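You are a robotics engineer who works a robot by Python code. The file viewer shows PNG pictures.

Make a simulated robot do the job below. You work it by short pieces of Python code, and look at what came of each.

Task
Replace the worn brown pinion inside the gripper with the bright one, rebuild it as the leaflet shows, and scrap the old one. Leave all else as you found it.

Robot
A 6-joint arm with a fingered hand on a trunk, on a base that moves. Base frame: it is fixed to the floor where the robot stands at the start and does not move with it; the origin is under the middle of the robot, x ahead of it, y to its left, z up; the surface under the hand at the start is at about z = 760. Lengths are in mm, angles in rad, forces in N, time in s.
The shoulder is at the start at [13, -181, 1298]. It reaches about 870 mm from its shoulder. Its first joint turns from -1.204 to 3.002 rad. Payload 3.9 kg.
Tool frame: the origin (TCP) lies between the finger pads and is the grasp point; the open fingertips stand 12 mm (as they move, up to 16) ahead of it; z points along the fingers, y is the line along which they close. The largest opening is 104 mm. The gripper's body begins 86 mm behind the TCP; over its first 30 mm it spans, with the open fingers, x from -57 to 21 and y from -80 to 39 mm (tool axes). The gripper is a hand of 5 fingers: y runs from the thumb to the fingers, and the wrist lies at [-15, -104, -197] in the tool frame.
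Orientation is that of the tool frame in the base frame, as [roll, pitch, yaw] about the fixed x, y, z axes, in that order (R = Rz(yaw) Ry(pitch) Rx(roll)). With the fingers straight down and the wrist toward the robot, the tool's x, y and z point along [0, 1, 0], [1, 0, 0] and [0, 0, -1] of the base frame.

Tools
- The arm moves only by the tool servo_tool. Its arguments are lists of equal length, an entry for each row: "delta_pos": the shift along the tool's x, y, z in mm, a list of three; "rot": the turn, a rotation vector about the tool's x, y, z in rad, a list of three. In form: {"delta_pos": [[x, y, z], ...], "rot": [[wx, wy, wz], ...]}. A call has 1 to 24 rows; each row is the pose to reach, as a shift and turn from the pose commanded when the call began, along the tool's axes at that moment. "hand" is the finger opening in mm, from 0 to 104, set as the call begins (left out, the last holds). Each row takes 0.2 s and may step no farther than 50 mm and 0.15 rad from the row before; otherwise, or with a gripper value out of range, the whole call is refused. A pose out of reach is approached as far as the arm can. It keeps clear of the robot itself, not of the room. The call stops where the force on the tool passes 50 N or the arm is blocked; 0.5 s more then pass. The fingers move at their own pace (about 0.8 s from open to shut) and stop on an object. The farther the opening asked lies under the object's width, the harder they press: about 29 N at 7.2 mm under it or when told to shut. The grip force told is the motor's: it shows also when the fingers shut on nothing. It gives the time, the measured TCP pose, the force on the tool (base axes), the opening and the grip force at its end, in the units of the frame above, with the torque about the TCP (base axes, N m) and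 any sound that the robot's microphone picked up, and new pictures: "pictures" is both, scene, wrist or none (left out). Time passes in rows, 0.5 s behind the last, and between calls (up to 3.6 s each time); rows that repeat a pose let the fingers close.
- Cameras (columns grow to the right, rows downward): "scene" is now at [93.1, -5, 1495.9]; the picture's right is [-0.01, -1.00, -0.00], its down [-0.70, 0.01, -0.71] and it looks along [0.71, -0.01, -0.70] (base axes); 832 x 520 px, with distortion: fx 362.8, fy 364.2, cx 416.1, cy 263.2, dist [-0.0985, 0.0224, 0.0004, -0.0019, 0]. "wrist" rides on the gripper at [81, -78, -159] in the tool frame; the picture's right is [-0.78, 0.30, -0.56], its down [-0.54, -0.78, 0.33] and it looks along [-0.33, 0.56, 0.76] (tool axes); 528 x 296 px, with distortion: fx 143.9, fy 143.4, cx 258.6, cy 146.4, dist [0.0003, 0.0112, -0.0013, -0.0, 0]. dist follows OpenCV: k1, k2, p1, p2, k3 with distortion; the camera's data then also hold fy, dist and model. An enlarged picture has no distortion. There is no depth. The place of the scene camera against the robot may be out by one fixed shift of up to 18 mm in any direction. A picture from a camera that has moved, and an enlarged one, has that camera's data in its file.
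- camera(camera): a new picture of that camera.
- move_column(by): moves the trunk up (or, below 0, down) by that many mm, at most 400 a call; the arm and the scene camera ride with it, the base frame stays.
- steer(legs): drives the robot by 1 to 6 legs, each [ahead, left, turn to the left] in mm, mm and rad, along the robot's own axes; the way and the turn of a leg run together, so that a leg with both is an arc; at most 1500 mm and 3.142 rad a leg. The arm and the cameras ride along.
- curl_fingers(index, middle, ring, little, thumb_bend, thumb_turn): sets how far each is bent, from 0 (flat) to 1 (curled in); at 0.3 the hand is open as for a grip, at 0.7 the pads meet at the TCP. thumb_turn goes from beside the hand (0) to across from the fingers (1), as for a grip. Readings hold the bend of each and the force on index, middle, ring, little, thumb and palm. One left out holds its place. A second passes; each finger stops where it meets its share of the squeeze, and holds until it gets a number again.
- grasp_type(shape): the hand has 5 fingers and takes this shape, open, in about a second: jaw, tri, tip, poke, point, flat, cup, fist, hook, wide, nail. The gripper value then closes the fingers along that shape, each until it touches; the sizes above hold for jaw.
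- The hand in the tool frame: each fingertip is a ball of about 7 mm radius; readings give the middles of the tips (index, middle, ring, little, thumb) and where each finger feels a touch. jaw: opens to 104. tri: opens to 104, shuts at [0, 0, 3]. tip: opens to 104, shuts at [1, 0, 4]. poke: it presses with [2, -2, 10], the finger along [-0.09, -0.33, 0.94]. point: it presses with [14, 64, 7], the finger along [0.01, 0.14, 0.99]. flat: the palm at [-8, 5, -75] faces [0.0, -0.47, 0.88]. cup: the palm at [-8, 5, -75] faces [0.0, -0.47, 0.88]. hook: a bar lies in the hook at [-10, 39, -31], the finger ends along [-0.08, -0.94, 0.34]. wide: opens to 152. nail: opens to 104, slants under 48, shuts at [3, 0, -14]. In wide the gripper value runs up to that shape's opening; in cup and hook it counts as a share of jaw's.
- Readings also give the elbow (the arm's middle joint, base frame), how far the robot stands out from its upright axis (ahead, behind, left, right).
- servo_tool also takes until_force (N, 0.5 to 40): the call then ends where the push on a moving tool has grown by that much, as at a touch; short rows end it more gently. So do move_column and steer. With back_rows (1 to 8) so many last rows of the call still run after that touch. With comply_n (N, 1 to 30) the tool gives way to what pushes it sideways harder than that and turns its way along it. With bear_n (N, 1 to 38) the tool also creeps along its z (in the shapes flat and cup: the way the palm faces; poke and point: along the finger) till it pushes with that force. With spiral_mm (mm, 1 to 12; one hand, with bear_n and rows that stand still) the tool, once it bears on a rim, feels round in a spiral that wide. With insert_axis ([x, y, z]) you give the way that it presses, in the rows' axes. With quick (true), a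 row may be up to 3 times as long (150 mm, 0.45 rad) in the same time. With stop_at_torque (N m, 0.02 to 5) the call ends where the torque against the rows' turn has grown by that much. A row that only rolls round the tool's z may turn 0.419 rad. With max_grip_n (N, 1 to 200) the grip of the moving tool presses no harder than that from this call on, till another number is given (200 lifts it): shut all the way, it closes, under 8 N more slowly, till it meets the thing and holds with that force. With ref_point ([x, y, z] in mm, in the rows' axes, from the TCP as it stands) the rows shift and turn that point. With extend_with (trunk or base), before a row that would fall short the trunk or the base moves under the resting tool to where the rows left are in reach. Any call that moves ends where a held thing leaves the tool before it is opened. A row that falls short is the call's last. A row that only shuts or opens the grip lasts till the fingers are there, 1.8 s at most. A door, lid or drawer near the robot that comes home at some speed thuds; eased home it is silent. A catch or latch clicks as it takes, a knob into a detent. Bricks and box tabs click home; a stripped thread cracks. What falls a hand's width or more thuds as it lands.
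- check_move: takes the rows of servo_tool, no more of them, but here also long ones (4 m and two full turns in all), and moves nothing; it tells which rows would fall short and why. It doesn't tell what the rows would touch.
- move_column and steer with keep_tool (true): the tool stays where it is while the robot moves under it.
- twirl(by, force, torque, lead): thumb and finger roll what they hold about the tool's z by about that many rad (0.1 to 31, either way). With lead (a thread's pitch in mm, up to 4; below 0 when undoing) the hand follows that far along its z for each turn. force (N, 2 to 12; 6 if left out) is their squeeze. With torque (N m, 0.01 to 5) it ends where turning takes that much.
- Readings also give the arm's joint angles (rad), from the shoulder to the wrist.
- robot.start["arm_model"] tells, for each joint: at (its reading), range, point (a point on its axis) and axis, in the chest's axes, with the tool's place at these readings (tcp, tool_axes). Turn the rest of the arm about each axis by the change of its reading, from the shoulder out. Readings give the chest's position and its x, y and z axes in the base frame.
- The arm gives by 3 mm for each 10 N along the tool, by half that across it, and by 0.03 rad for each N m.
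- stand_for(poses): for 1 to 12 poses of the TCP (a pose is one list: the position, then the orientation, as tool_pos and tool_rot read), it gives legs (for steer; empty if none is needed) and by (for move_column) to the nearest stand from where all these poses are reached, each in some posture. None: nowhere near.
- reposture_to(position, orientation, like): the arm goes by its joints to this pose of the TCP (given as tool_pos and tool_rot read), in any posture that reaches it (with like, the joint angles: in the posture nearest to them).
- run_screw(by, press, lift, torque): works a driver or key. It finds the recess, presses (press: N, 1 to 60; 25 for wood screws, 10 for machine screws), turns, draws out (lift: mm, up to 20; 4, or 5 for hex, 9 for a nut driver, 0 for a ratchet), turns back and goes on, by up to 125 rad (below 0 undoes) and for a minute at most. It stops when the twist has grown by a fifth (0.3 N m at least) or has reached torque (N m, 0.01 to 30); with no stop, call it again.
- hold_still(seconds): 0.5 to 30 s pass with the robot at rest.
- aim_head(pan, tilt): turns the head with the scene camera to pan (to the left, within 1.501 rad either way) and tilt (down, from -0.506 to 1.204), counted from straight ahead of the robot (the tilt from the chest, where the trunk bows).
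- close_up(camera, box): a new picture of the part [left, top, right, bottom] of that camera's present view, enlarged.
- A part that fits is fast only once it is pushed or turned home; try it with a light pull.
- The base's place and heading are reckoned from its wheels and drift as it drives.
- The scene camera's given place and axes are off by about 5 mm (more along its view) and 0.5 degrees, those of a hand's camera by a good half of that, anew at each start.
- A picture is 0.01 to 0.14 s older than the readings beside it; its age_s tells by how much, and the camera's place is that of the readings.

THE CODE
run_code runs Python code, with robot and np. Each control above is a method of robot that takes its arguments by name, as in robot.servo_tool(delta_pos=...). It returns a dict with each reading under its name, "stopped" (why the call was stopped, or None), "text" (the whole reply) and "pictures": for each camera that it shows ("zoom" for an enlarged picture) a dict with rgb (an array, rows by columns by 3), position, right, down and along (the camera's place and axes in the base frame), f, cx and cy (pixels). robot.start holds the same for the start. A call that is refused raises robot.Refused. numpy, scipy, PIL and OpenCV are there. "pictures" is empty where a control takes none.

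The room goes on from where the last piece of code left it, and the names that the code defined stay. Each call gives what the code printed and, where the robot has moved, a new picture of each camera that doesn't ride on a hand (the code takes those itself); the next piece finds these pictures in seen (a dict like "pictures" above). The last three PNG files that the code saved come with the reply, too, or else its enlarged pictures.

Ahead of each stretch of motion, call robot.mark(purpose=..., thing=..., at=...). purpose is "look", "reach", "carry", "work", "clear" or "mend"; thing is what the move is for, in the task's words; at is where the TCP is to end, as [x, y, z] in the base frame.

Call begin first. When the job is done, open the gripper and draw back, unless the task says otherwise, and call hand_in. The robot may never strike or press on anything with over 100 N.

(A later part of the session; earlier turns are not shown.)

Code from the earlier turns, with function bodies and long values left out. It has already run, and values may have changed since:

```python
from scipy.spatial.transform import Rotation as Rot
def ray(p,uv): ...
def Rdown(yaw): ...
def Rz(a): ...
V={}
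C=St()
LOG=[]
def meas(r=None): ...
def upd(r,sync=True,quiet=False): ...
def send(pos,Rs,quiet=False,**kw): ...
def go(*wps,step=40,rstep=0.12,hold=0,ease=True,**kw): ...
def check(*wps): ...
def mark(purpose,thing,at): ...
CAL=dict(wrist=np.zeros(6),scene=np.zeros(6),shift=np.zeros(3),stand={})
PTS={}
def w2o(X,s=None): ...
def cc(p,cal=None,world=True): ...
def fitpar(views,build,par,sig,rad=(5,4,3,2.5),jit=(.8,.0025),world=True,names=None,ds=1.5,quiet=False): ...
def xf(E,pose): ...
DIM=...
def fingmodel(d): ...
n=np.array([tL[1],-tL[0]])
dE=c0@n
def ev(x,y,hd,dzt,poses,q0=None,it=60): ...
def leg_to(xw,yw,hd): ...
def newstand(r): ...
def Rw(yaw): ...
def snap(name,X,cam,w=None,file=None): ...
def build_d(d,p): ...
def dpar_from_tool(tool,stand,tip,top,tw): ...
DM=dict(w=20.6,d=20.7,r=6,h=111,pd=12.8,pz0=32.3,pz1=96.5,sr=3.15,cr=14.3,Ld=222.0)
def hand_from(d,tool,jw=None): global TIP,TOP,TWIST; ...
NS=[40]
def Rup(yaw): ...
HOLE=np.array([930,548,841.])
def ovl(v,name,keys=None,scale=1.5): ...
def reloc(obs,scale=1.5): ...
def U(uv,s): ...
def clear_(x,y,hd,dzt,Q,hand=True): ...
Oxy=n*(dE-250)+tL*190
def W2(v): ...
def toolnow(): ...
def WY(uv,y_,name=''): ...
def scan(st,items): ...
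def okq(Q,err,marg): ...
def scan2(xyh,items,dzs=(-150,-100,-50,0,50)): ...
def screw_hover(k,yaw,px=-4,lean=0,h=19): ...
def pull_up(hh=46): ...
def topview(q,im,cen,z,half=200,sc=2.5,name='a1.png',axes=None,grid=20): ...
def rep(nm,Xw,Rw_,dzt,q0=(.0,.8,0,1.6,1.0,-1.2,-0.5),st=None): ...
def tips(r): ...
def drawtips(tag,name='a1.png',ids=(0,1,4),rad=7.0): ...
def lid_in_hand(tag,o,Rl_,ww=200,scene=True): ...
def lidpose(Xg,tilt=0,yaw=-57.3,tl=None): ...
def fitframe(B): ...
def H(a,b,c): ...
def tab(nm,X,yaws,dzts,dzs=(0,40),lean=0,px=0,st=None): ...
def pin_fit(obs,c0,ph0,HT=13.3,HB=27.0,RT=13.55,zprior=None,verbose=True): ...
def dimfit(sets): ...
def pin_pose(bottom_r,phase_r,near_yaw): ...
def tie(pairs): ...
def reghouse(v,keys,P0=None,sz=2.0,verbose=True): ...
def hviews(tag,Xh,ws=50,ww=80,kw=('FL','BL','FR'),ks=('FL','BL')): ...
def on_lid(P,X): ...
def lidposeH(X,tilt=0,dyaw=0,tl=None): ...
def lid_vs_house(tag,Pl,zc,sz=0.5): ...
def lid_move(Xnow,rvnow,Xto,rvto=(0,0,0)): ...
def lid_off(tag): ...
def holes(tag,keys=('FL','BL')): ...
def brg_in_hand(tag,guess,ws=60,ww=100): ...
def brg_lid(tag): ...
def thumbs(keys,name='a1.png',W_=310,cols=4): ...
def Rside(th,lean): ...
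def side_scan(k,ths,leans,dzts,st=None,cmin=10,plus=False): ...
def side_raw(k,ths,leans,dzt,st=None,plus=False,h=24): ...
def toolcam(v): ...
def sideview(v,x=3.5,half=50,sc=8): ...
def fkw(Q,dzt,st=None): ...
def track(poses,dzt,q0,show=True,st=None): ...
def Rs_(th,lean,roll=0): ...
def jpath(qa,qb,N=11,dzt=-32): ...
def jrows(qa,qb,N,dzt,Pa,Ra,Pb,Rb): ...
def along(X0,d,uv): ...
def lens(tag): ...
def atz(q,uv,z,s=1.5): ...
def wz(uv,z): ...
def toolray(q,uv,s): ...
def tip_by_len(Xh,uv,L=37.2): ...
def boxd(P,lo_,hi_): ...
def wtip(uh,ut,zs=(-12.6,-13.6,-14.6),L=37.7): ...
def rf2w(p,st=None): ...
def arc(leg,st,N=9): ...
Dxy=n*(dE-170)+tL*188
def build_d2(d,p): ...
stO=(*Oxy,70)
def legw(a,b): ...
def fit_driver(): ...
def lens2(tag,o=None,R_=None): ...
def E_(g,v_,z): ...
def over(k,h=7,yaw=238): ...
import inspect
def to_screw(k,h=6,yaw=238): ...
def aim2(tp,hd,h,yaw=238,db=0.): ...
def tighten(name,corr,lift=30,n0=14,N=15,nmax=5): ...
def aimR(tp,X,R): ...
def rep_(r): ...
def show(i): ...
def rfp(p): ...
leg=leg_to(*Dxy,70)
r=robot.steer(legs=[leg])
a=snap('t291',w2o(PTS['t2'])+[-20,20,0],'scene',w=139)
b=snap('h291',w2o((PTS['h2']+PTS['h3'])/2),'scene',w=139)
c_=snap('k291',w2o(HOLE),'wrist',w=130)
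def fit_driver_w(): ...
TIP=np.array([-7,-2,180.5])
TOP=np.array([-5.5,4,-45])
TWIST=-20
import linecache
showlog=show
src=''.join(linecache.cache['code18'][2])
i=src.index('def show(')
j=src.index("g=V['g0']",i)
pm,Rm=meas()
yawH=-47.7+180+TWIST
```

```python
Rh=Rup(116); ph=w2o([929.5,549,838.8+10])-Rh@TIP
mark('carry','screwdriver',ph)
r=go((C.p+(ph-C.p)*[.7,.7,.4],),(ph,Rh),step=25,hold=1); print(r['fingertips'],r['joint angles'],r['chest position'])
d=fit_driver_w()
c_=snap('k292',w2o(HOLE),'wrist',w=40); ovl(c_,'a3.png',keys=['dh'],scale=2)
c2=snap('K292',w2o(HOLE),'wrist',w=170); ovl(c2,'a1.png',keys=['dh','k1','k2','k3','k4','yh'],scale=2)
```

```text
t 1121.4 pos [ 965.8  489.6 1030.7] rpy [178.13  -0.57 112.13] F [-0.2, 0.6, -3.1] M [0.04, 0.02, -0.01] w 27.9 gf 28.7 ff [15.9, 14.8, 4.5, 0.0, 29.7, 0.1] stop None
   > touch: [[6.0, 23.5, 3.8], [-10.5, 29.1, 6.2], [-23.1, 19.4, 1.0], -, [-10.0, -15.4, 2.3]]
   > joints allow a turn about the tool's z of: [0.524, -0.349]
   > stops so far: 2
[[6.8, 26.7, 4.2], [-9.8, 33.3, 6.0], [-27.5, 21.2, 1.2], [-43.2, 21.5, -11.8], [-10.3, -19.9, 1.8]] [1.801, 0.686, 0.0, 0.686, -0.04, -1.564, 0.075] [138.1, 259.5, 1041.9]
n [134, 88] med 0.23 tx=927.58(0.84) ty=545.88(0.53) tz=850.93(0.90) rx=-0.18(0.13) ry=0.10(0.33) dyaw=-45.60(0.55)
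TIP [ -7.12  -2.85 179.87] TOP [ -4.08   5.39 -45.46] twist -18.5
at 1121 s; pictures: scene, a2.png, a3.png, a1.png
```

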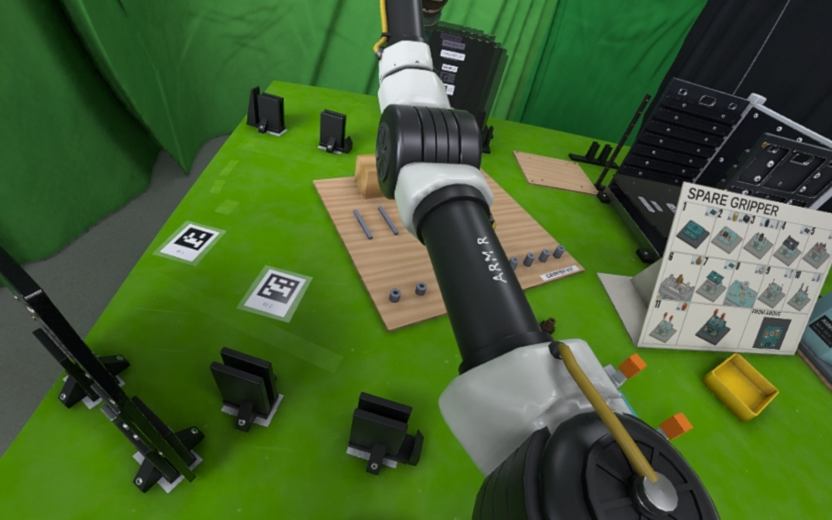

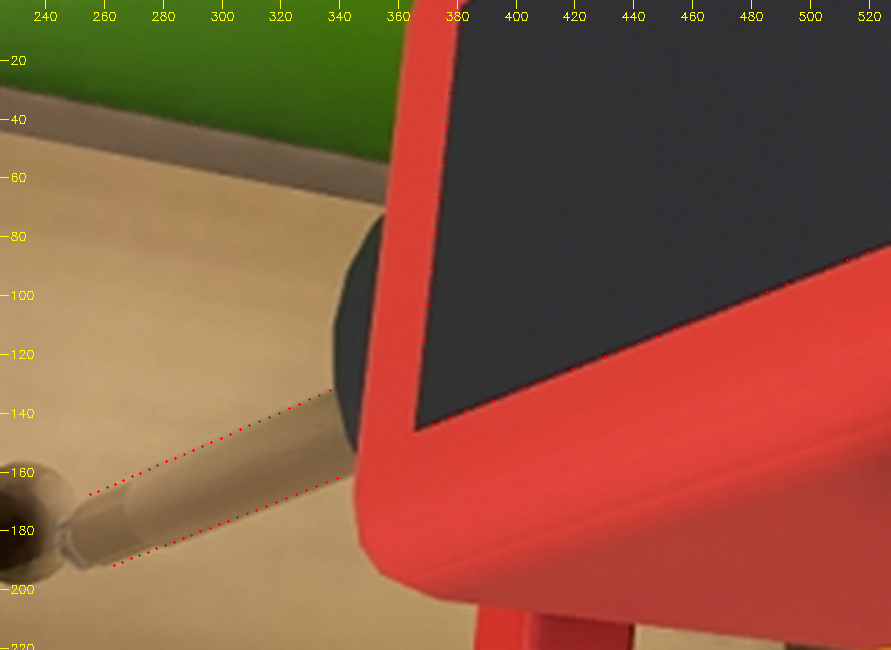

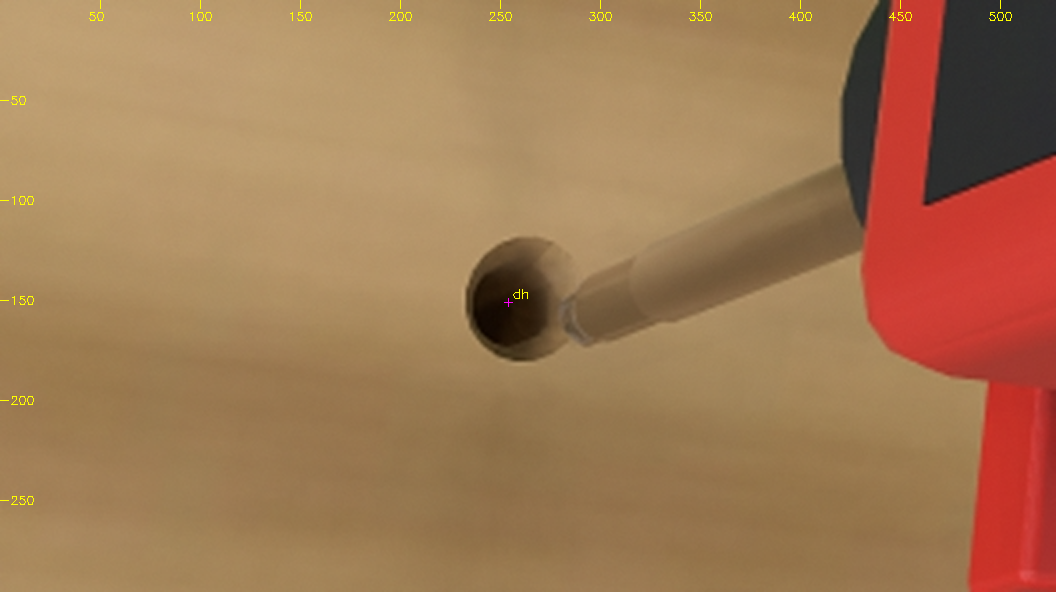

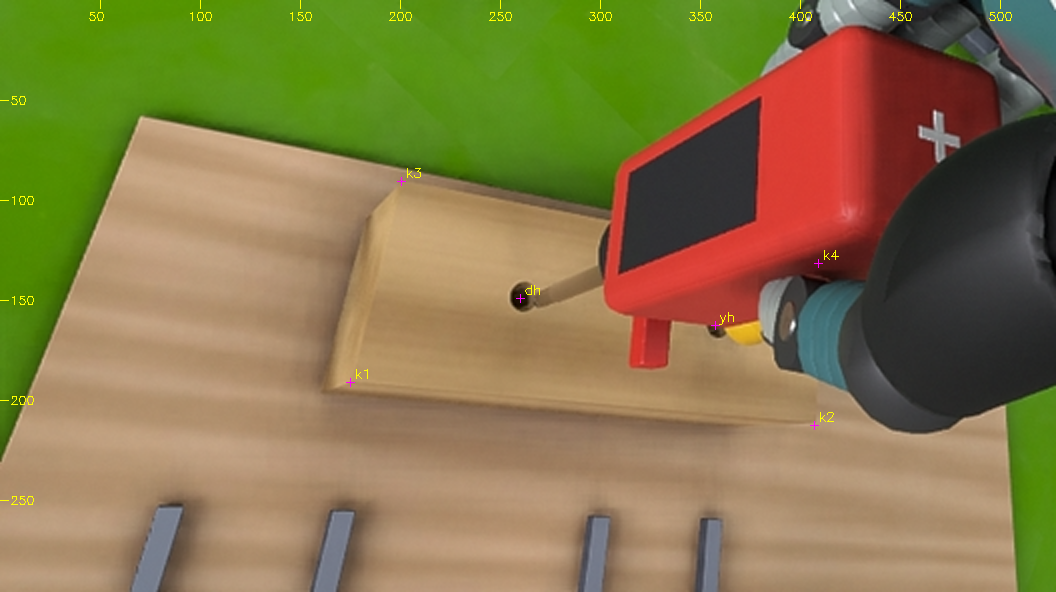

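```python
q=cc(V['k292']); o,v=ray(q,U((524,298),2)); Hh=o+v*(838.8-o[2])/v[2]; tipw=np.array([d['tx'],d['ty'],d['tz']])
o,v=ray(q,U((565,319),2)); print(Hh,tipw,o+v*(tipw[2]-o[2])/v[2])
cw=W2(np.r_[(Hh-tipw)[:2],0]); print(cw); assert np.abs(cw).max()<6
p0=C.p.copy(); mark('carry','screwdriver',p0+cw+[0,0,-80])
zs=[-1,-3,-6,-10,-14,-19,-24,-29,-34,-39,-44,-49,-54,-59,-64,-69,-73,-77,-80,-83,-86]
rows=[p0+cw*(0.6 if i==0 else 1)+[0,0,z_] for i,z_ in enumerate(zs)]
r=send(rows,[C.R]*len(rows),until_force=5); print(r['fingertips'])
d=fit_driver_w(); c2=snap('K293',w2o(HOLE)+[0,0,60],'wrist',w=200); ovl(c2,'a3.png',keys=['dh','k1','k2','k3','k4','yh','dtop'],scale=2)
```

```text
[930.65 548.41 838.8 ] [927.58 545.88 850.93] [928.31 545.91 850.93]
[3.23 2.31 0.  ]
t 1126.1 pos [970.  490.2 954. ] rpy [178.25  -0.57 112.13] F [-0.1, -0.2, -0.6] M [0.01, 0.05, -0.02] w 28.2 gf 29.0 ff [16.1, 14.6, 4.7, 0.0, 30.2, 0.1] stop stopped in row 21: the force on the tool changed by as much as was asked; the commanded pose now lies on the row's line, as far along as the tool got
   > touch: [[5.6, 23.8, 3.9], [-12.1, 29.0, 6.2], [-22.4, 20.0, 0.4], -, [-9.8, -16.1, 2.2]]
   > joints allow a turn about the tool's z of: [0.873, -0.524]
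   > stops so far: 2
   > stopped in row 21: the force on the tool changed by as much as was asked; the commanded pose now lies on the row's line, as far along as the tool got
[[6.8, 26.7, 4.2], [-9.8, 33.3, 6.0], [-27.5, 21.2, 1.2], [-43.2, 21.5, -11.8], [-10.3, -19.9, 1.8]]
n [112, 48] med 0.24 tx=929.20(0.88) ty=548.23(0.57) tz=772.07(0.90) rx=-0.05(0.15) ry=0.44(0.34) dyaw=-45.94(0.58)
TIP [ -5.88  -3.   179.71] TOP [ -4.21   5.36 -45.63] twist -18.1
at 1126 s; pictures: scene, a1.png, a2.png, a3.png
```

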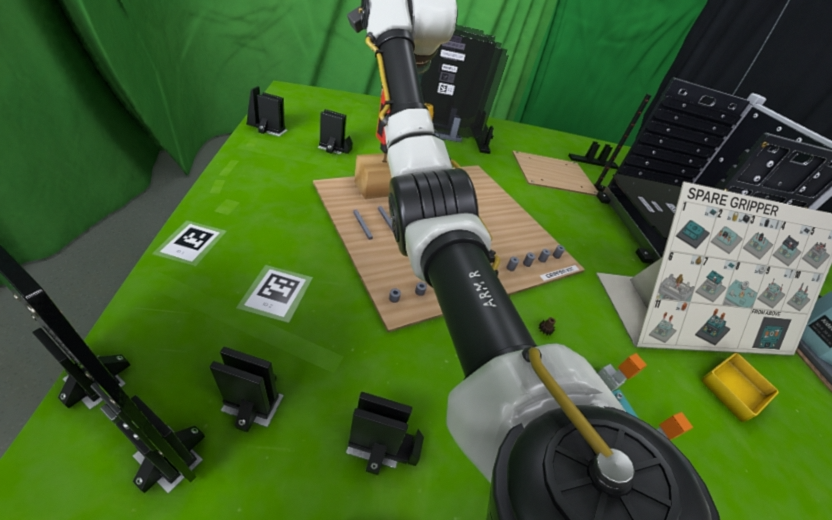

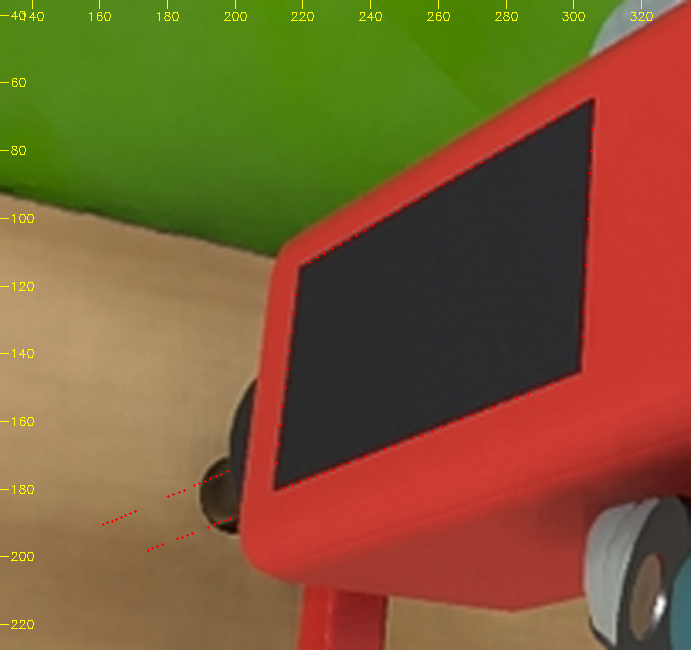

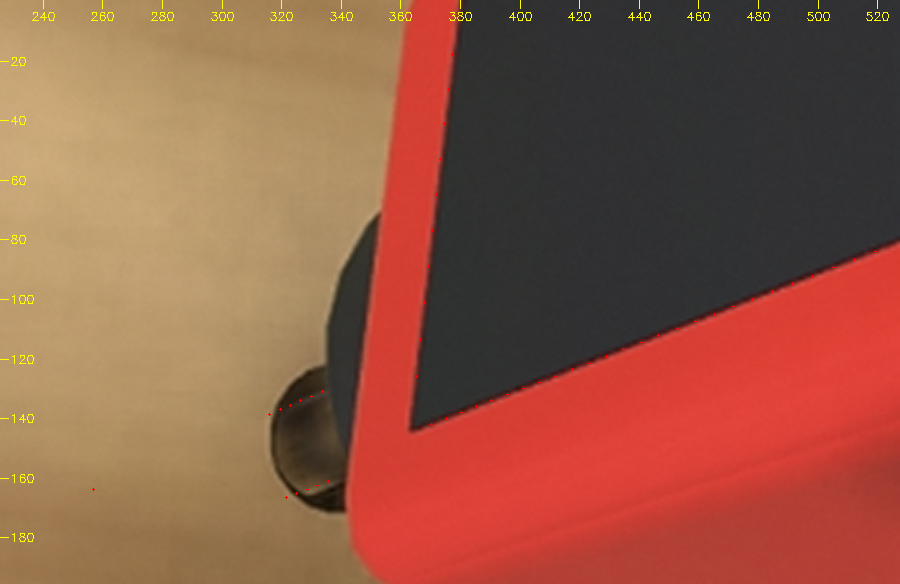

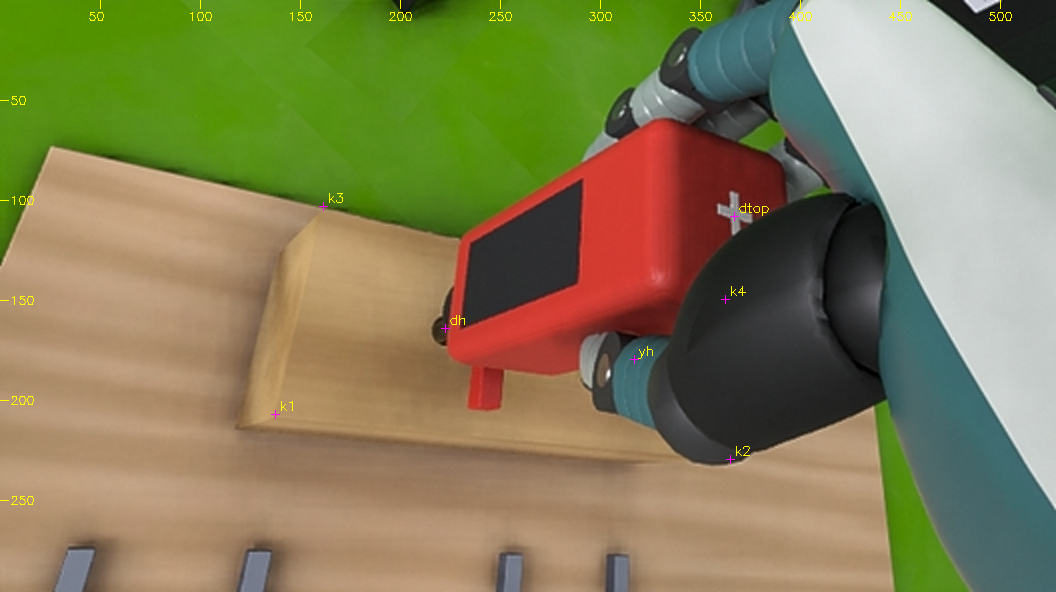

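```python
p0=C.p.copy(); mark('clear','screwdriver',p0+[0,0,76])
rows=[p0]*3+[p0+[0,0,z_] for z_ in (4,14,28,44,58,70,76)]
r=send(rows,[C.R]*len(rows),hand=78); print(r['fingertips'],r['joint angles'])
c2=snap('K294',w2o(HOLE)+[0,0,80],'wrist',w=200); ovl(c2,'a3.png',keys=['dh','k1','k2','k3','k4','yh','dtop','ytop'],scale=2)
for i in range(0,24): showlog(i); print('     ',LOG[i]['shape'],LOG[i].get('mean force',LOG[i]['force']),LOG[i]['grasp_force'],LOG[i].get('heard'))
```

```text
t 1129.6 pos [ 969.7  490.2 1029. ] rpy [178.13  -0.57 112.13] F [0.1, 1.1, -0.1] M [0.01, 0.05, -0.03] w 77.0 gf 0.0 ff [0.0, 0.1, 0.0, 0.0, 0.0, 0.0] stop None
   > joints allow a turn about the tool's z of: [0.524, -0.349]
   > stops so far: 2
[[5.4, 46.0, 3.6], [-10.7, 46.5, 4.0], [-26.8, 46.8, 0.0], [-41.8, 43.6, -13.2], [0.3, -47.1, 2.6]] [1.829, 0.681, 0.0, 0.628, -0.058, -1.529, 0.07]
0 2.0 base [-2.  3.  0.] rf [ 453. -316.  985.] ryaw 115 tilt 0 chz 1297 [ 0.16  0.68  0.    2.1   0.85 -1.47 -0.05] w 103.4 [-0.01, 0.766] 
      jaw [-0.3, 0.1, 0.2] 0.1 None
1 4.7 base [ 12. 320.   7.] rf [ 453. -310.  986.] ryaw 116 tilt 0 chz 1296 [ 0.16  0.68  0.    2.1   0.85 -1.47 -0.05] w 103.4 [-0.01, 0.766] 
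      jaw [0.1, 0.0, 0.0] 0.1 None
2 5.6 base [ 12. 320.   7.] rf [ 455. -311.  986.] ryaw 116 tilt 0 chz 1297 [ 0.16  0.68  0.    2.1   0.85 -1.47 -0.05] w 102.0 [-0.01, 0.766] 
      tri [-0.1, -0.6, 0.6] 0.1 None
3 6.3 base [ 12. 320.   7.] rf [ 446. -293.  952.] ryaw 115 tilt 0 chz 1297 [ 0.1   0.58  0.    2.1   0.74 -1.45 -0.09] w 63.0 [-0.01, 0.766] 
      tri [0.6, -0.4, 0.7] 3.0 None
4 7.7 base [ 12. 320.   7.] rf [ 447. -292.  880.] ryaw 115 tilt 0 chz 1297 [ 0.04  0.45  0.    1.96  0.65 -1.32 -0.24] w 44.8 [-0.01, 0.766] 
      tri [0.2, 0.0, -0.7] 0.0 None
5 8.3 base [ 12. 320.   7.] rf [ 448. -294.  878.] ryaw 115 tilt 0 chz 1297 [ 0.04  0.45  0.    1.95  0.64 -1.32 -0.25] w 45.6 [-0.01, 0.766] 
      tri [-0.3, -0.3, -0.6] 0.2 None
6 10.2 base [ 12. 320.   7.] rf [ 448. -294.  878.] ryaw 115 tilt 0 chz 1296 [ 0.04  0.44  0.    1.95  0.63 -1.32 -0.25] w 24.8 [-0.01, 0.766] 
      tri [-0.08, -0.67, 0.09] 28.8 None
7 12.1 base [ 12. 320.   7.] rf [ 447. -293.  886.] ryaw 115 tilt 0 chz 1298 [ 0.04  0.46  0.    1.97  0.65 -1.33 -0.23] w 24.4 [-0.01, 0.766] 
      tri [1.3, 0.2, 0.6] 29.3 pop
8 13.4 base [ 12. 320.   7.] rf [ 445. -292.  910.] ryaw 115 tilt 0 chz 1298 [ 0.06  0.49  0.    2.03  0.67 -1.39 -0.18] w 24.4 [-0.01, 0.766] 
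      tri [0.2, 0.0, -0.4] 29.0 None
9 15.4 base [ 12. 320.   7.] rf [ 561. -366.  794.] ryaw 115 tilt 0 chz 1298 [ 0.49  0.38  0.    1.09  0.72 -1.08 -0.7 ] w 24.4 [-0.01, 0.766] 
      tri [0.2, -0.1, -0.1] 28.9 None
10 17.5 base [ 12. 320.   7.] rf [ 562. -366.  783.] ryaw 115 tilt 0 chz 1298 [ 0.5   0.37  0.    1.04  0.73 -1.05 -0.73] w 23.0 [-0.01, 0.766] stopped in row 7: the force on
      tri [0.2, 0.2, 0.6] 21.0 None
11 18.8 base [ 12. 320.   7.] rf [ 560. -366.  783.] ryaw 115 tilt 0 chz 1298 [ 0.5   0.37  0.    1.04  0.73 -1.04 -0.73] w 27.6 [-0.01, 0.766] 
      tri [0.25, -0.15, 1.55] 8.5 None
12 21.0 base [ 12. 320.   7.] rf [ 562. -367.  782.] ryaw 115 tilt 0 chz 1298 [ 0.5   0.37  0.    1.04  0.73 -1.04 -0.73] w 50.8 [-0.01, 0.766] 
      tri [-0.17, 0.0, 0.44] 0.1 None
13 24.5 base [ 12. 320.   7.] rf [ 399. -237.  883.] ryaw 115 tilt 0 chz 1298 [-0.08  0.28  0.    2.16  0.48 -1.41 -0.24] w 48.5 [-0.01, 0.766] 
      tri [0.1, 0.3, 0.1] 0.1 None
14 25.4 base [ 12. 320.   7.] rf [ 403. -235.  878.] ryaw 115 tilt 0 chz 1298 [-0.08  0.26  0.    2.14  0.47 -1.4  -0.26] w 43.8 [-0.01, 0.766] 
      tri [0.5, 0.9, 0.8] 0.1 None
15 27.3 base [ 12. 320.   7.] rf [ 403. -237.  876.] ryaw 115 tilt 0 chz 1298 [-0.08  0.26  0.    2.13  0.46 -1.4  -0.26] w 28.4 [-0.01, 0.766] 
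      tri [-0.07, 0.05, 0.19] 17.5 None
16 28.4 base [ 12. 320.   7.] rf [ 404. -235.  883.] ryaw 115 tilt 0 chz 1298 [-0.07  0.27  0.    2.14  0.47 -1.42 -0.25] w 27.5 [-0.01, 0.766] 
      tri [0.9, 0.2, -0.5] 17.9 pop
17 29.3 base [ 12. 320.   7.] rf [ 402. -236.  912.] ryaw 115 tilt 0 chz 1298 [-0.04  0.3   0.    2.21  0.49 -1.49 -0.2 ] w 27.5 [-0.01, 0.766] 
      tri [-0.2, 0.1, -0.8] 18.3 None
18 32.0 base [ 12. 320.   7.] rf [ 461. -412.  784.] ryaw 115 tilt 0 chz 1297 [ 0.12  0.61  0.    1.44  0.96 -1.01 -0.62] w 27.5 [-0.01, 0.766] 
      tri [-0.2, 0.6, -1.0] 18.1 None
19 33.8 base [ 12. 320.   7.] rf [ 462. -413.  780.] ryaw 115 tilt 0 chz 1297 [ 0.12  0.6   0.    1.42  0.96 -1.01 -0.63] w 27.4 [-0.01, 0.766] stopped in row 7: the force on
      tri [0.0, -0.3, 0.6] 18.2 None
20 35.3 base [ 12. 320.   7.] rf [ 462. -413.  780.] ryaw 115 tilt 0 chz 1297 [ 0.12  0.6   0.    1.42  0.96 -1.01 -0.63] w 51.9 [-0.01, 0.766] 
      tri [-0.19, 0.14, 0.08] 0.0 None
21 37.7 base [ 12. 320.   7.] rf [ 423. -265.  879.] ryaw 105 tilt 0 chz 1297 [-0.04  0.3   0.    2.08  0.39 -1.36 -0.09] w 51.9 [-0.01, 0.766] 
      tri [0.1, -0.8, 0.6] 0.0 None
22 38.7 base [ 12. 320.   7.] rf [ 424. -265.  871.] ryaw 105 tilt 0 chz 1297 [-0.04  0.29  0.    2.05  0.38 -1.34 -0.11] w 33.9 [-0.01, 0.766] 
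      tri [-0.1, -0.6, 0.0] 0.0 None
23 40.7 base [ 12. 320.   7.] rf [ 426. -263.  866.] ryaw 105 tilt 0 chz 1297 [-0.04  0.28  0.    2.04  0.38 -1.32 -0.12] w 37.2 [-0.01, 0.766] 
      tri [-0.1, -0.3, 7.5] 0.0 None
at 1130 s; pictures: scene, a3.png
```

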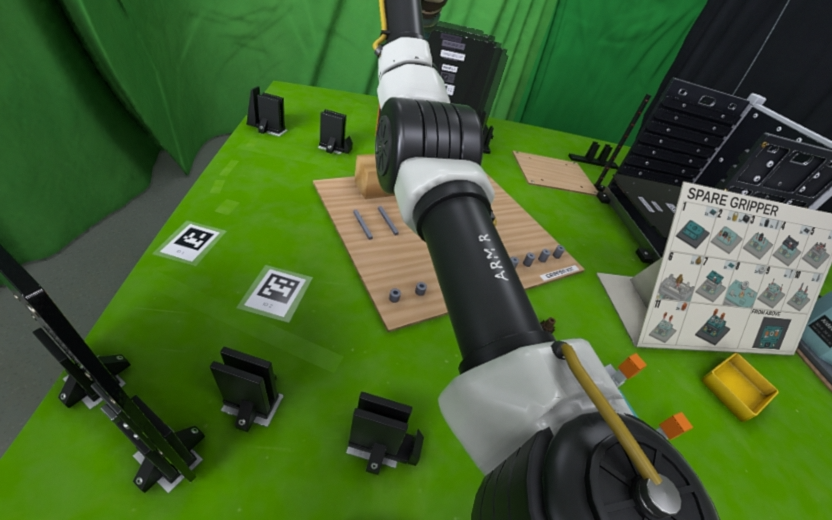

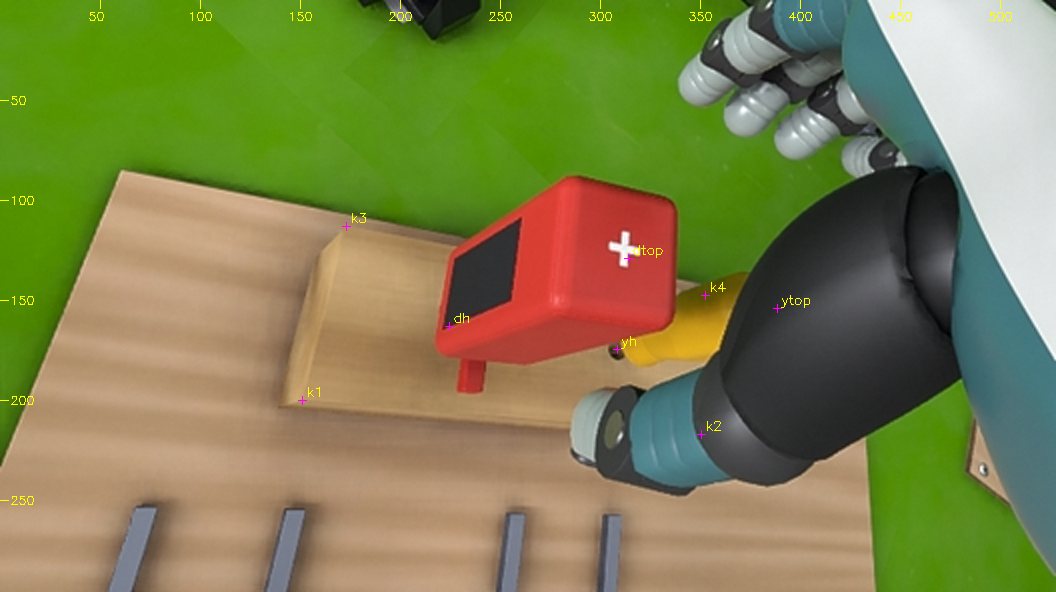

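```python
st1=(12,320,7)
for st in [st1,(20,270,0),(30,230,-3)]:
    print('stand',st,'gap',dE-n@np.array(st[:2]))
    tab('Rpick',[615,33,782],[122,131],[0,-50],dzs=(0,60),st=st)
    tab('Lpick',[522,-30,781],[122],[0,-50],dzs=(0,60),st=st)
    tab('Rpost',H(35,8.4,25),[122],[0,-50],dzs=(0,40),st=st)
    tab('Lpost',H(-35,-8.4,25),[122],[0,-50],dzs=(0,40),st=st)
    tab('pin',[684,142,786],[80,95,110,122,135],[0,-50],dzs=(0,60),st=st)
    tab('bin',[695,-228,800],[50,65,80,95,110],[0,-50],dzs=(0,60),st=st)
```

```text
stand (12, 320, 7) gap 220.29948494924872
Rpick 0 122:s65/v1/c55 131:s53/v18/c64
Rpick -50 122:s83/v8/c49 131:s74/v23/c55
Lpick 0 122:s75/v16/c59
Lpick -50 122:s72/v22/c59
Rpost 0 122:s70/v0/c99
Rpost -50 122:s56/v3/c99
Lpost 0 122:s59/v-2/c99
Lpost -50 122:s46/v0/c99
pin 0 80:s55/v-8/c55 95:s58/v12/c49 110:s44/v0/c49 122:-- 135:--
pin -50 80:s84/v-7/c34 95:s90/v14/c33 110:s78/v6/c41 122:s64/v0/c54 135:s42/v13/c65
bin 0 50:-- 65:-- 80:-- 95:-- 110:--
bin -50 50:-- 65:-- 80:-- 95:-- 110:--
stand (20, 270, 0) gap 228.524233206853
Rpick 0 122:s71/v-6/c55 131:s58/v8/c64
Rpick -50 122:s91/v1/c46 131:s82/v14/c51
Lpick 0 122:s90/v9/c59
Lpick -50 122:s89/v15/c59
Rpost 0 122:s80/v-11/c99
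Rpost -50 122:s68/v-4/c99
Lpost 0 122:--
Lpost -50 122:--
pin 0 80:-- 95:-- 110:-- 122:-- 135:--
pin -50 80:-- 95:s74/v0/c47 110:s69/v11/c49 122:s54/v-1/c55 135:s27/v5/c65
bin 0 50:-- 65:-- 80:-- 95:-- 110:--
bin -50 50:-- 65:-- 80:-- 95:-- 110:--
stand (30, 230, -3) gap 231.68883634336544
Rpick 0 122:s79/v-11/c55 131:s67/v1/c64
Rpick -50 122:s98/v-1/c44 131:s90/v8/c49
Lpick 0 122:s96/v5/c59
Lpick -50 122:s91/v5/c59
Rpost 0 122:--
Rpost -50 122:--
Lpost 0 122:--
Lpost -50 122:--
pin 0 80:-- 95:-- 110:-- 122:-- 135:--
pin -50 80:-- 95:-- 110:-- 122:-- 135:s28/v0/c65
bin 0 50:-- 65:-- 80:-- 95:-- 110:--
bin -50 50:-- 65:-- 80:-- 95:-- 110:--
at 1130 s; pictures: none, as the robot has not moved
```

```python
st1=(10,318,7)
for ry,pp in [(85,(570,-380,1015)),(115,(480,-410,1015)),(105,(520,-400,1015))]:
    print(ry,pp)
    for s in arc(legw(stO,st1),stO,N=6):
        Q,err,marg,sv,el=ev(*s,-20,[(rf2w(pp,s),Rdown(ry+s[2]))],np.array([[.6,.5,0,1.7,.5,-1.6,0]]))
        print('  ',np.round(s),Q[0].round(2),'%.1f'%err[0],clear_(*s,-20,Q[0]),'gap %.0f'%(dE-n@np.array(s[:2])))
import types
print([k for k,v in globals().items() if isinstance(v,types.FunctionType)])
```

```text
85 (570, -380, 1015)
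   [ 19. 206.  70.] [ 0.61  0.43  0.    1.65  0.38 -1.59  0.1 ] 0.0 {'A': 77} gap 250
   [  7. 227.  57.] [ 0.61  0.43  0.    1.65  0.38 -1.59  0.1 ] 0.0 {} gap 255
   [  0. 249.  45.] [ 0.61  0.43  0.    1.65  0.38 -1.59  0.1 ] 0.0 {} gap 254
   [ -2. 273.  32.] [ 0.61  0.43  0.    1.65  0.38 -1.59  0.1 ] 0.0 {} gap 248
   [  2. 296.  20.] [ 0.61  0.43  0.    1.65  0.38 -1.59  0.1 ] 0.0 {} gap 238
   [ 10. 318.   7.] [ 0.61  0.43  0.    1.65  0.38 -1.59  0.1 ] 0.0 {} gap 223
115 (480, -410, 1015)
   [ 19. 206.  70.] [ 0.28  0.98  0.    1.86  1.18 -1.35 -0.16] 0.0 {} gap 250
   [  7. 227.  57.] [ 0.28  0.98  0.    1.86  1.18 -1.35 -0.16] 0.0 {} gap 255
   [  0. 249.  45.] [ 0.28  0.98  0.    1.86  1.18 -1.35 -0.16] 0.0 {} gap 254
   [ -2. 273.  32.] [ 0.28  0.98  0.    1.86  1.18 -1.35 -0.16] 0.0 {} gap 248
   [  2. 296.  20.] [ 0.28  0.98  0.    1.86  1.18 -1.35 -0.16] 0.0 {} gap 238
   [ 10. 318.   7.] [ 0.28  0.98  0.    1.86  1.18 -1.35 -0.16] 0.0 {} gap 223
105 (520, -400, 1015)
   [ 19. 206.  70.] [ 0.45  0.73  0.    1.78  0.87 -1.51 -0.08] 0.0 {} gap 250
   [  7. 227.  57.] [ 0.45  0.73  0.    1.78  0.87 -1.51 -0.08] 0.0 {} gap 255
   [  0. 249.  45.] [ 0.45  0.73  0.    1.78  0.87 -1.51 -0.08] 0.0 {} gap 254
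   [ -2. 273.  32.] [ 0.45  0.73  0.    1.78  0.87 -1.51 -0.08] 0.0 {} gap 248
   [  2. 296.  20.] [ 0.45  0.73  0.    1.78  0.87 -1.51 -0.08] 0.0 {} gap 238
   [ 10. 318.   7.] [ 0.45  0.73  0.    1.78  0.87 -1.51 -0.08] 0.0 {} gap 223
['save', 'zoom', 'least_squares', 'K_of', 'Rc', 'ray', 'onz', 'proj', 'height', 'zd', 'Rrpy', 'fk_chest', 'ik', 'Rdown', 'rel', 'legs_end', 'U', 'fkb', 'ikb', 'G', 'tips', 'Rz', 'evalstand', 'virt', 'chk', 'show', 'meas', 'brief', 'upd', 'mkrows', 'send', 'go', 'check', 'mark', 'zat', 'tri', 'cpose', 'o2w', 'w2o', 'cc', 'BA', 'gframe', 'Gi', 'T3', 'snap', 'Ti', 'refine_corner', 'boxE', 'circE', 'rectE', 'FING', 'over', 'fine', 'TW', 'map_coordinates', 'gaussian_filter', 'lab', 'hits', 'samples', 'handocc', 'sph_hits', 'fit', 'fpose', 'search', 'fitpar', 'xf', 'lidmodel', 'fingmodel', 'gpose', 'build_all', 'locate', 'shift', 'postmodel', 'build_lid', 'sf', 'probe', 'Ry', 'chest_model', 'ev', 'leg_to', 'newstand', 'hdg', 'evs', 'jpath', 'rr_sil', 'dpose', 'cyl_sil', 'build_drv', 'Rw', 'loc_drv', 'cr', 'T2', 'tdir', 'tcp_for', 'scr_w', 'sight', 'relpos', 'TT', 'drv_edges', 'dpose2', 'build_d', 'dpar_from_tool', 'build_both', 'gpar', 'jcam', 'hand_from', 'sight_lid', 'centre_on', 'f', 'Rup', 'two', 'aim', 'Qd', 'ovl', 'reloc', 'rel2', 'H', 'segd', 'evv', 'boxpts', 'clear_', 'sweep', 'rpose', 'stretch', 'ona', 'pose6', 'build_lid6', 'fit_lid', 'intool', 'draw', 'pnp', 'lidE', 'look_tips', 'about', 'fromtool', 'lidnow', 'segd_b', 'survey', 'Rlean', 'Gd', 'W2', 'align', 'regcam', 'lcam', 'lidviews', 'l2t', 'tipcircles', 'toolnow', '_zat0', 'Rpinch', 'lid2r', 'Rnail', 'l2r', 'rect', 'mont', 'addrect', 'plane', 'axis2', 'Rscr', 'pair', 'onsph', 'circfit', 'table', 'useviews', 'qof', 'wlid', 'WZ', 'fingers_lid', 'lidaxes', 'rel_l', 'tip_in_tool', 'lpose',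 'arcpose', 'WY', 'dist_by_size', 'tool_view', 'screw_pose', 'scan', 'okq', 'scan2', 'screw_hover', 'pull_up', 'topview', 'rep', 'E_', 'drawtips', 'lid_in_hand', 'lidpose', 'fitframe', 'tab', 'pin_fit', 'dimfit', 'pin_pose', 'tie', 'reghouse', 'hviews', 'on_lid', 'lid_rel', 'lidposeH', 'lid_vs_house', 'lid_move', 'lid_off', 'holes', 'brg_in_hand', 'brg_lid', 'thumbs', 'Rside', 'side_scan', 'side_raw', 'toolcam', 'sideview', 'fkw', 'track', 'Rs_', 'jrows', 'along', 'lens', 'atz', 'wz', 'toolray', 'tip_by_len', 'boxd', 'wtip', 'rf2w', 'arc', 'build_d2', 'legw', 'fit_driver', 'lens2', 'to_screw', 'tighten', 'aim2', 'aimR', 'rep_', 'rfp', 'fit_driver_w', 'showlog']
at 1130 s; pictures: none, as the robot has not moved
```

```python
mark('reach','left grey finger',w2o([522,-30,880]))
r=robot.steer(legs=[leg_to(*Oxy,70)]); upd(r); newstand(r)
assert not r['stopped']
by=(-r['trunk travel left (down, up)'][0]); by=(399-20)-by; print(by)
r=robot.move_column(by=by,keep_tool=True); upd(r); assert not r['stopped']
x,y,h=r['robot x, y, heading']; hw=np.degrees(h+CAL['stand'][C.stand][2])
w1=(rfp([540,-560,1032]),Rw(hw+70)); w2=(rfp([480,-410,1015]),Rw(hw+115))
t=check(w1,w2); assert 'every row' in t
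r=go(w1,w2,step=45,rstep=.13); assert not r['stopped']
r=robot.steer(legs=[leg_to(*st1)]); upd(r); newstand(r)
r=robot.aim_head(pan=-0.55,tilt=0.85); upd(r)
print(DIM)
```

```text
t 1131.3 pos [ 892.4  466.  1028.3] rpy [178.13  -0.52 111.9 ] F [0.3, -0.6, -0.5] M [-0.02, -0.01, -0.01] w 77.0 gf 0.1 ff [0.1, 0.0, 0.1, 0.1, 0.0, 0.1] stop None
   > stops so far: 2
stand 21 (43.0, 203.5, 1.15) [-24.02  -0.98   0.07]
226.0
t 1135.3 pos [ 894.3  467.1 1026. ] rpy [178.13  -0.52 111.78] F [0.3, 0.3, -0.1] M [0.01, -0.04, 0.0] w 77.0 gf 0.2 ff [0.0, 0.1, 0.0, 0.1, 0.0, 0.0] stop None
   > stops so far: 2
every row is in reach
t 1138.1 pos [ 609.7  471.8 1018.9] rpy [-179.97    0.06 -178.99] F [-0.6, 0.3, 0.1] M [0.0, 0.02, 0.03] w 77.0 gf 0.0 ff [0.0, 0.0, 0.0, 0.0, 0.0, 0.1] stop None
   > joints allow a turn about the tool's z of: [1.745, -0.873]
   > stops so far: 2
t 1141.1 pos [ 544.5  -49.  1019.5] rpy [-179.91   -0.06  119.86] F [0.2, -0.5, 0.2] M [0.01, 0.0, 0.02] w 77.0 gf 0.1 ff [0.0, 0.0, 0.0, 0.0, 0.0, 0.0] stop None
   > stops so far: 2
stand 22 (38.6, 321.3, 0.085) [-31.97  -1.55   0.07]
t 1142.4 pos [ 544.4  -48.5 1019.8] rpy [-179.91    0.    120.09] F [0.1, -0.1, -1.0] M [0.01, 0.01, -0.03] w 77.0 gf 0.0 ff [0.1, 0.0, 0.0, 0.0, 0.1, 0.1] stop None
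   > stops so far: 2
{'L': 65.4, 'W': 40.25, 'la0': np.float64(16.317909306031364), 'la1': np.float64(35.835024211176666), 'lb0': np.float64(20.336668302960785), 'lb1': np.float64(31.711931762106712), 'lh': np.float64(11.055602203492954), 'sa0': np.float64(14.08625030891739), 'sa1': np.float64(46.14927219774022), 'sb0': np.float64(13.66510414319745), 'sb1': np.float64(23.442659260459784), 'br': np.float64(13.59361697366655), 'bh': np.float64(8.885437727869705), 'fa': np.float64(35.087707661946645), 'fb': np.float64(8.363278942391503), 'fc': np.float64(1.631620721953868), 'fw': np.float64(9.048055769355217), 'fl': np.float64(17.20269695392056), 'fh': np.float64(23.10587167350202), 'pw': np.float64(9.481553512325215), 'pl': np.float64(11.605474256345529), 'p0': np.float64(46.52142250177026), 'p1': np.float64(74.80474984076133), 'nw': np.float64(6.048812776256564), 'nl': np.float64(8.083210760493124), 'sca': 55, 'scb': 31, 'scr': 4, 'sch': 2, 'x': np.float64(466.0862829680364), 'y': np.float64(112.51952043767365), 'z': np.float64(852.401379068648), 'yaw': np.float64(-57.40248633825548), 'lt': 4.6}
at 1142 s; pictures: scene
```

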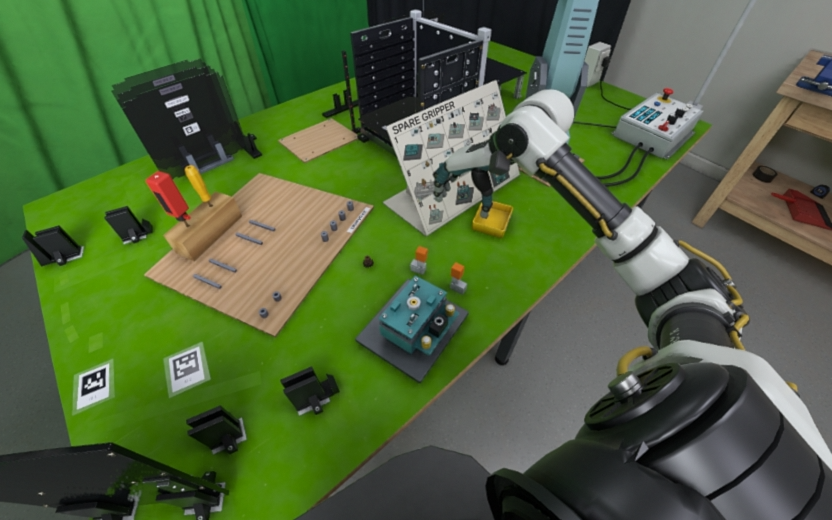

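```python
a=snap('t295',w2o(PTS['t2'])+[-20,20,0],'scene',w=139); ovl(a,'a1.png',keys=['t1','t2','t3','t4'])
b=snap('h295',w2o((PTS['h2']+PTS['h3'])/2),'scene',w=139); ovl(b,'a2.png',keys=['h1','h2','h3','h4'])
PTS['fL']=np.array([522,-30,760.]); PTS['fR']=np.array([615,33,760.])
c_=snap('f295',w2o([540,40,820]),'scene',w=139); ovl(c_,'a3.png',keys=['fL','fR','sFL','sFR','sBR','sBL'])
```

```text
at 1142 s; pictures: a1.png, a2.png, a3.png
```

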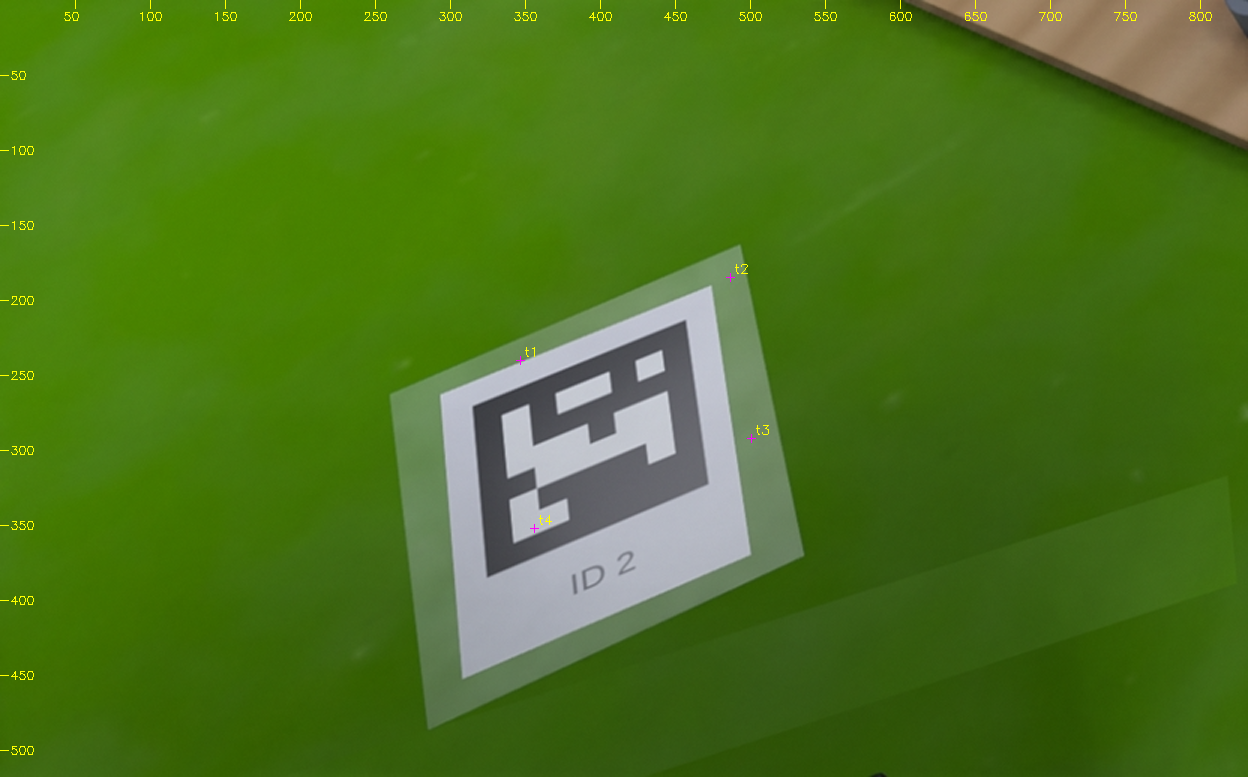

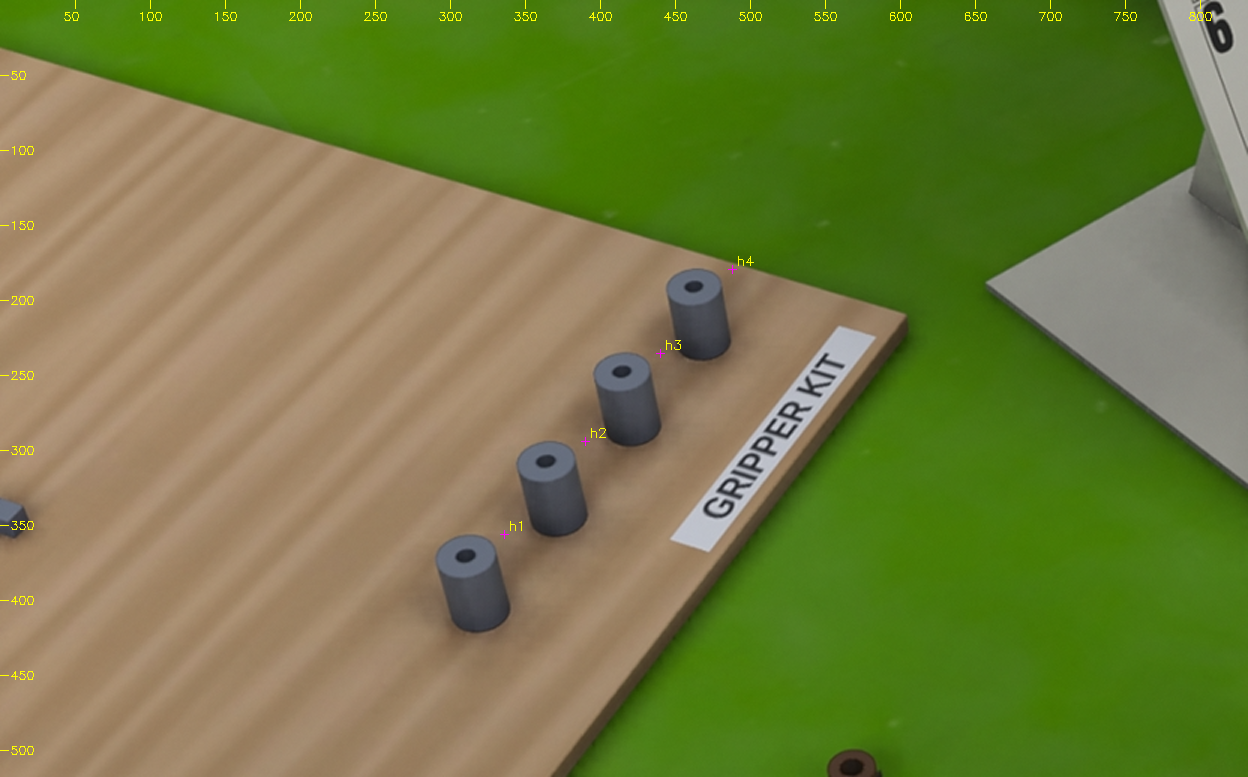

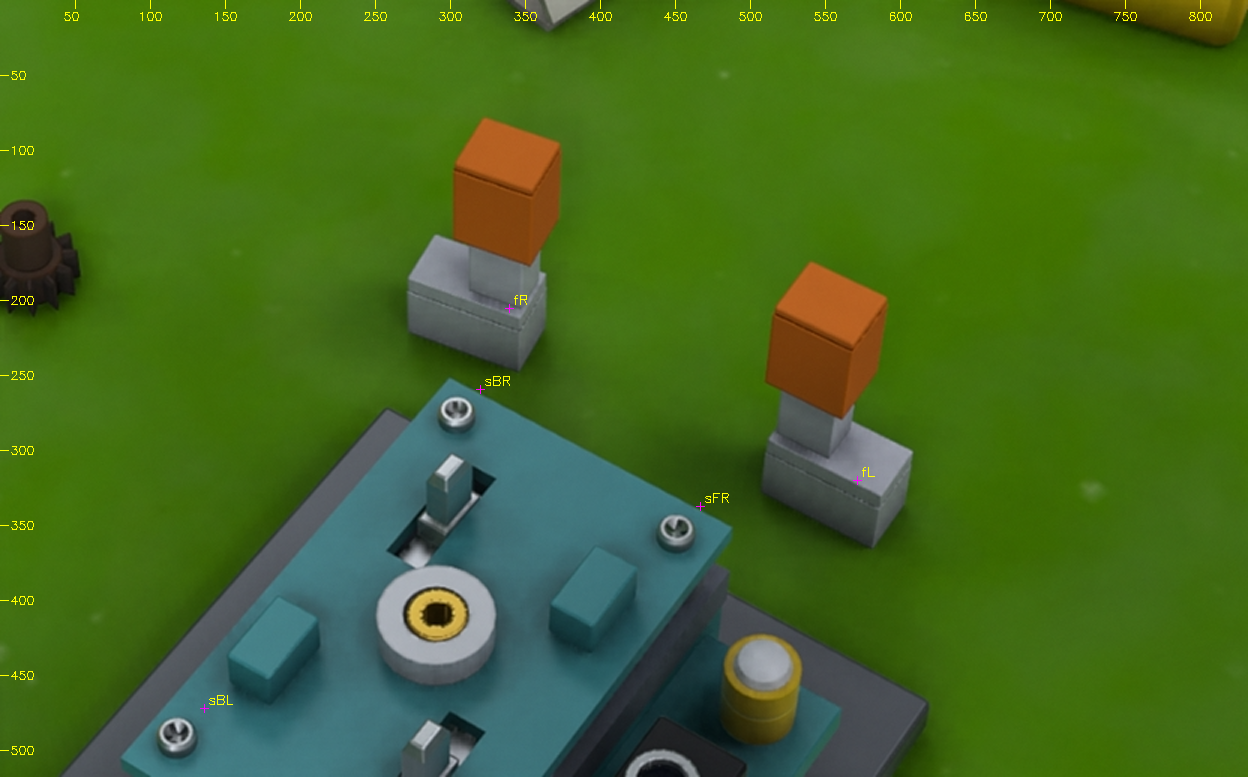

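```python
reloc({'t295':{'t1':(472,406),'t2':(686,320),'t3':(709,483),'t4':(486,577)},'h295':{'h1':(465,556),'h2':(545,461),'h3':(621,372),'h4':(693,287)}})
def fpose6(d): return np.array([d['x'],d['y'],d['z']]),Rot.from_rotvec(np.radians([d.get('rx',0),d.get('ry',0),0])).as_matrix()@Rz(np.radians(d['yaw']))
def build_f(d,p):
    E,B=fingmodel(d); ps=fpose6(d); return xf(E,ps),[(ps,B)]
FP={}
for k,X,yw in [('L',(522,-30),-57.9+180),('R',(615,33),-49)]:
    s_=snap('sf'+k,w2o([*X,800]),'scene',w=70); w_=snap('wf'+k,w2o([*X,800]),'wrist',w=70)
    d=dict(DIM,x=X[0],y=X[1],z=760,yaw=yw)
    d=fitpar([s_],build_f,d,dict(x=5,y=5,z=.3,yaw=5),rad=(16,12,8,5,3,2.5),jit=None,names=['a1.png' if k=='L' else 'a2.png']); FP[k]=d
ovl(V['wfL'],'a3.png',keys=['fL'],scale=2)
```

```text
stand 22 change [  5.89  -4.53 -11.16] rms mm 0.22 world [ 12.52 315.21] 8.10690563065374 gap 221.3187823608851
n [239] med 0.31 x=521.38(0.20) y=-31.32(0.14) z=759.94(0.30) yaw=122.99(0.29)
n [234] med 0.39 x=614.34(0.24) y=33.42(0.12) z=760.01(0.30) yaw=-48.64(0.39)
at 1142 s; pictures: a1.png, a2.png, a3.png
```

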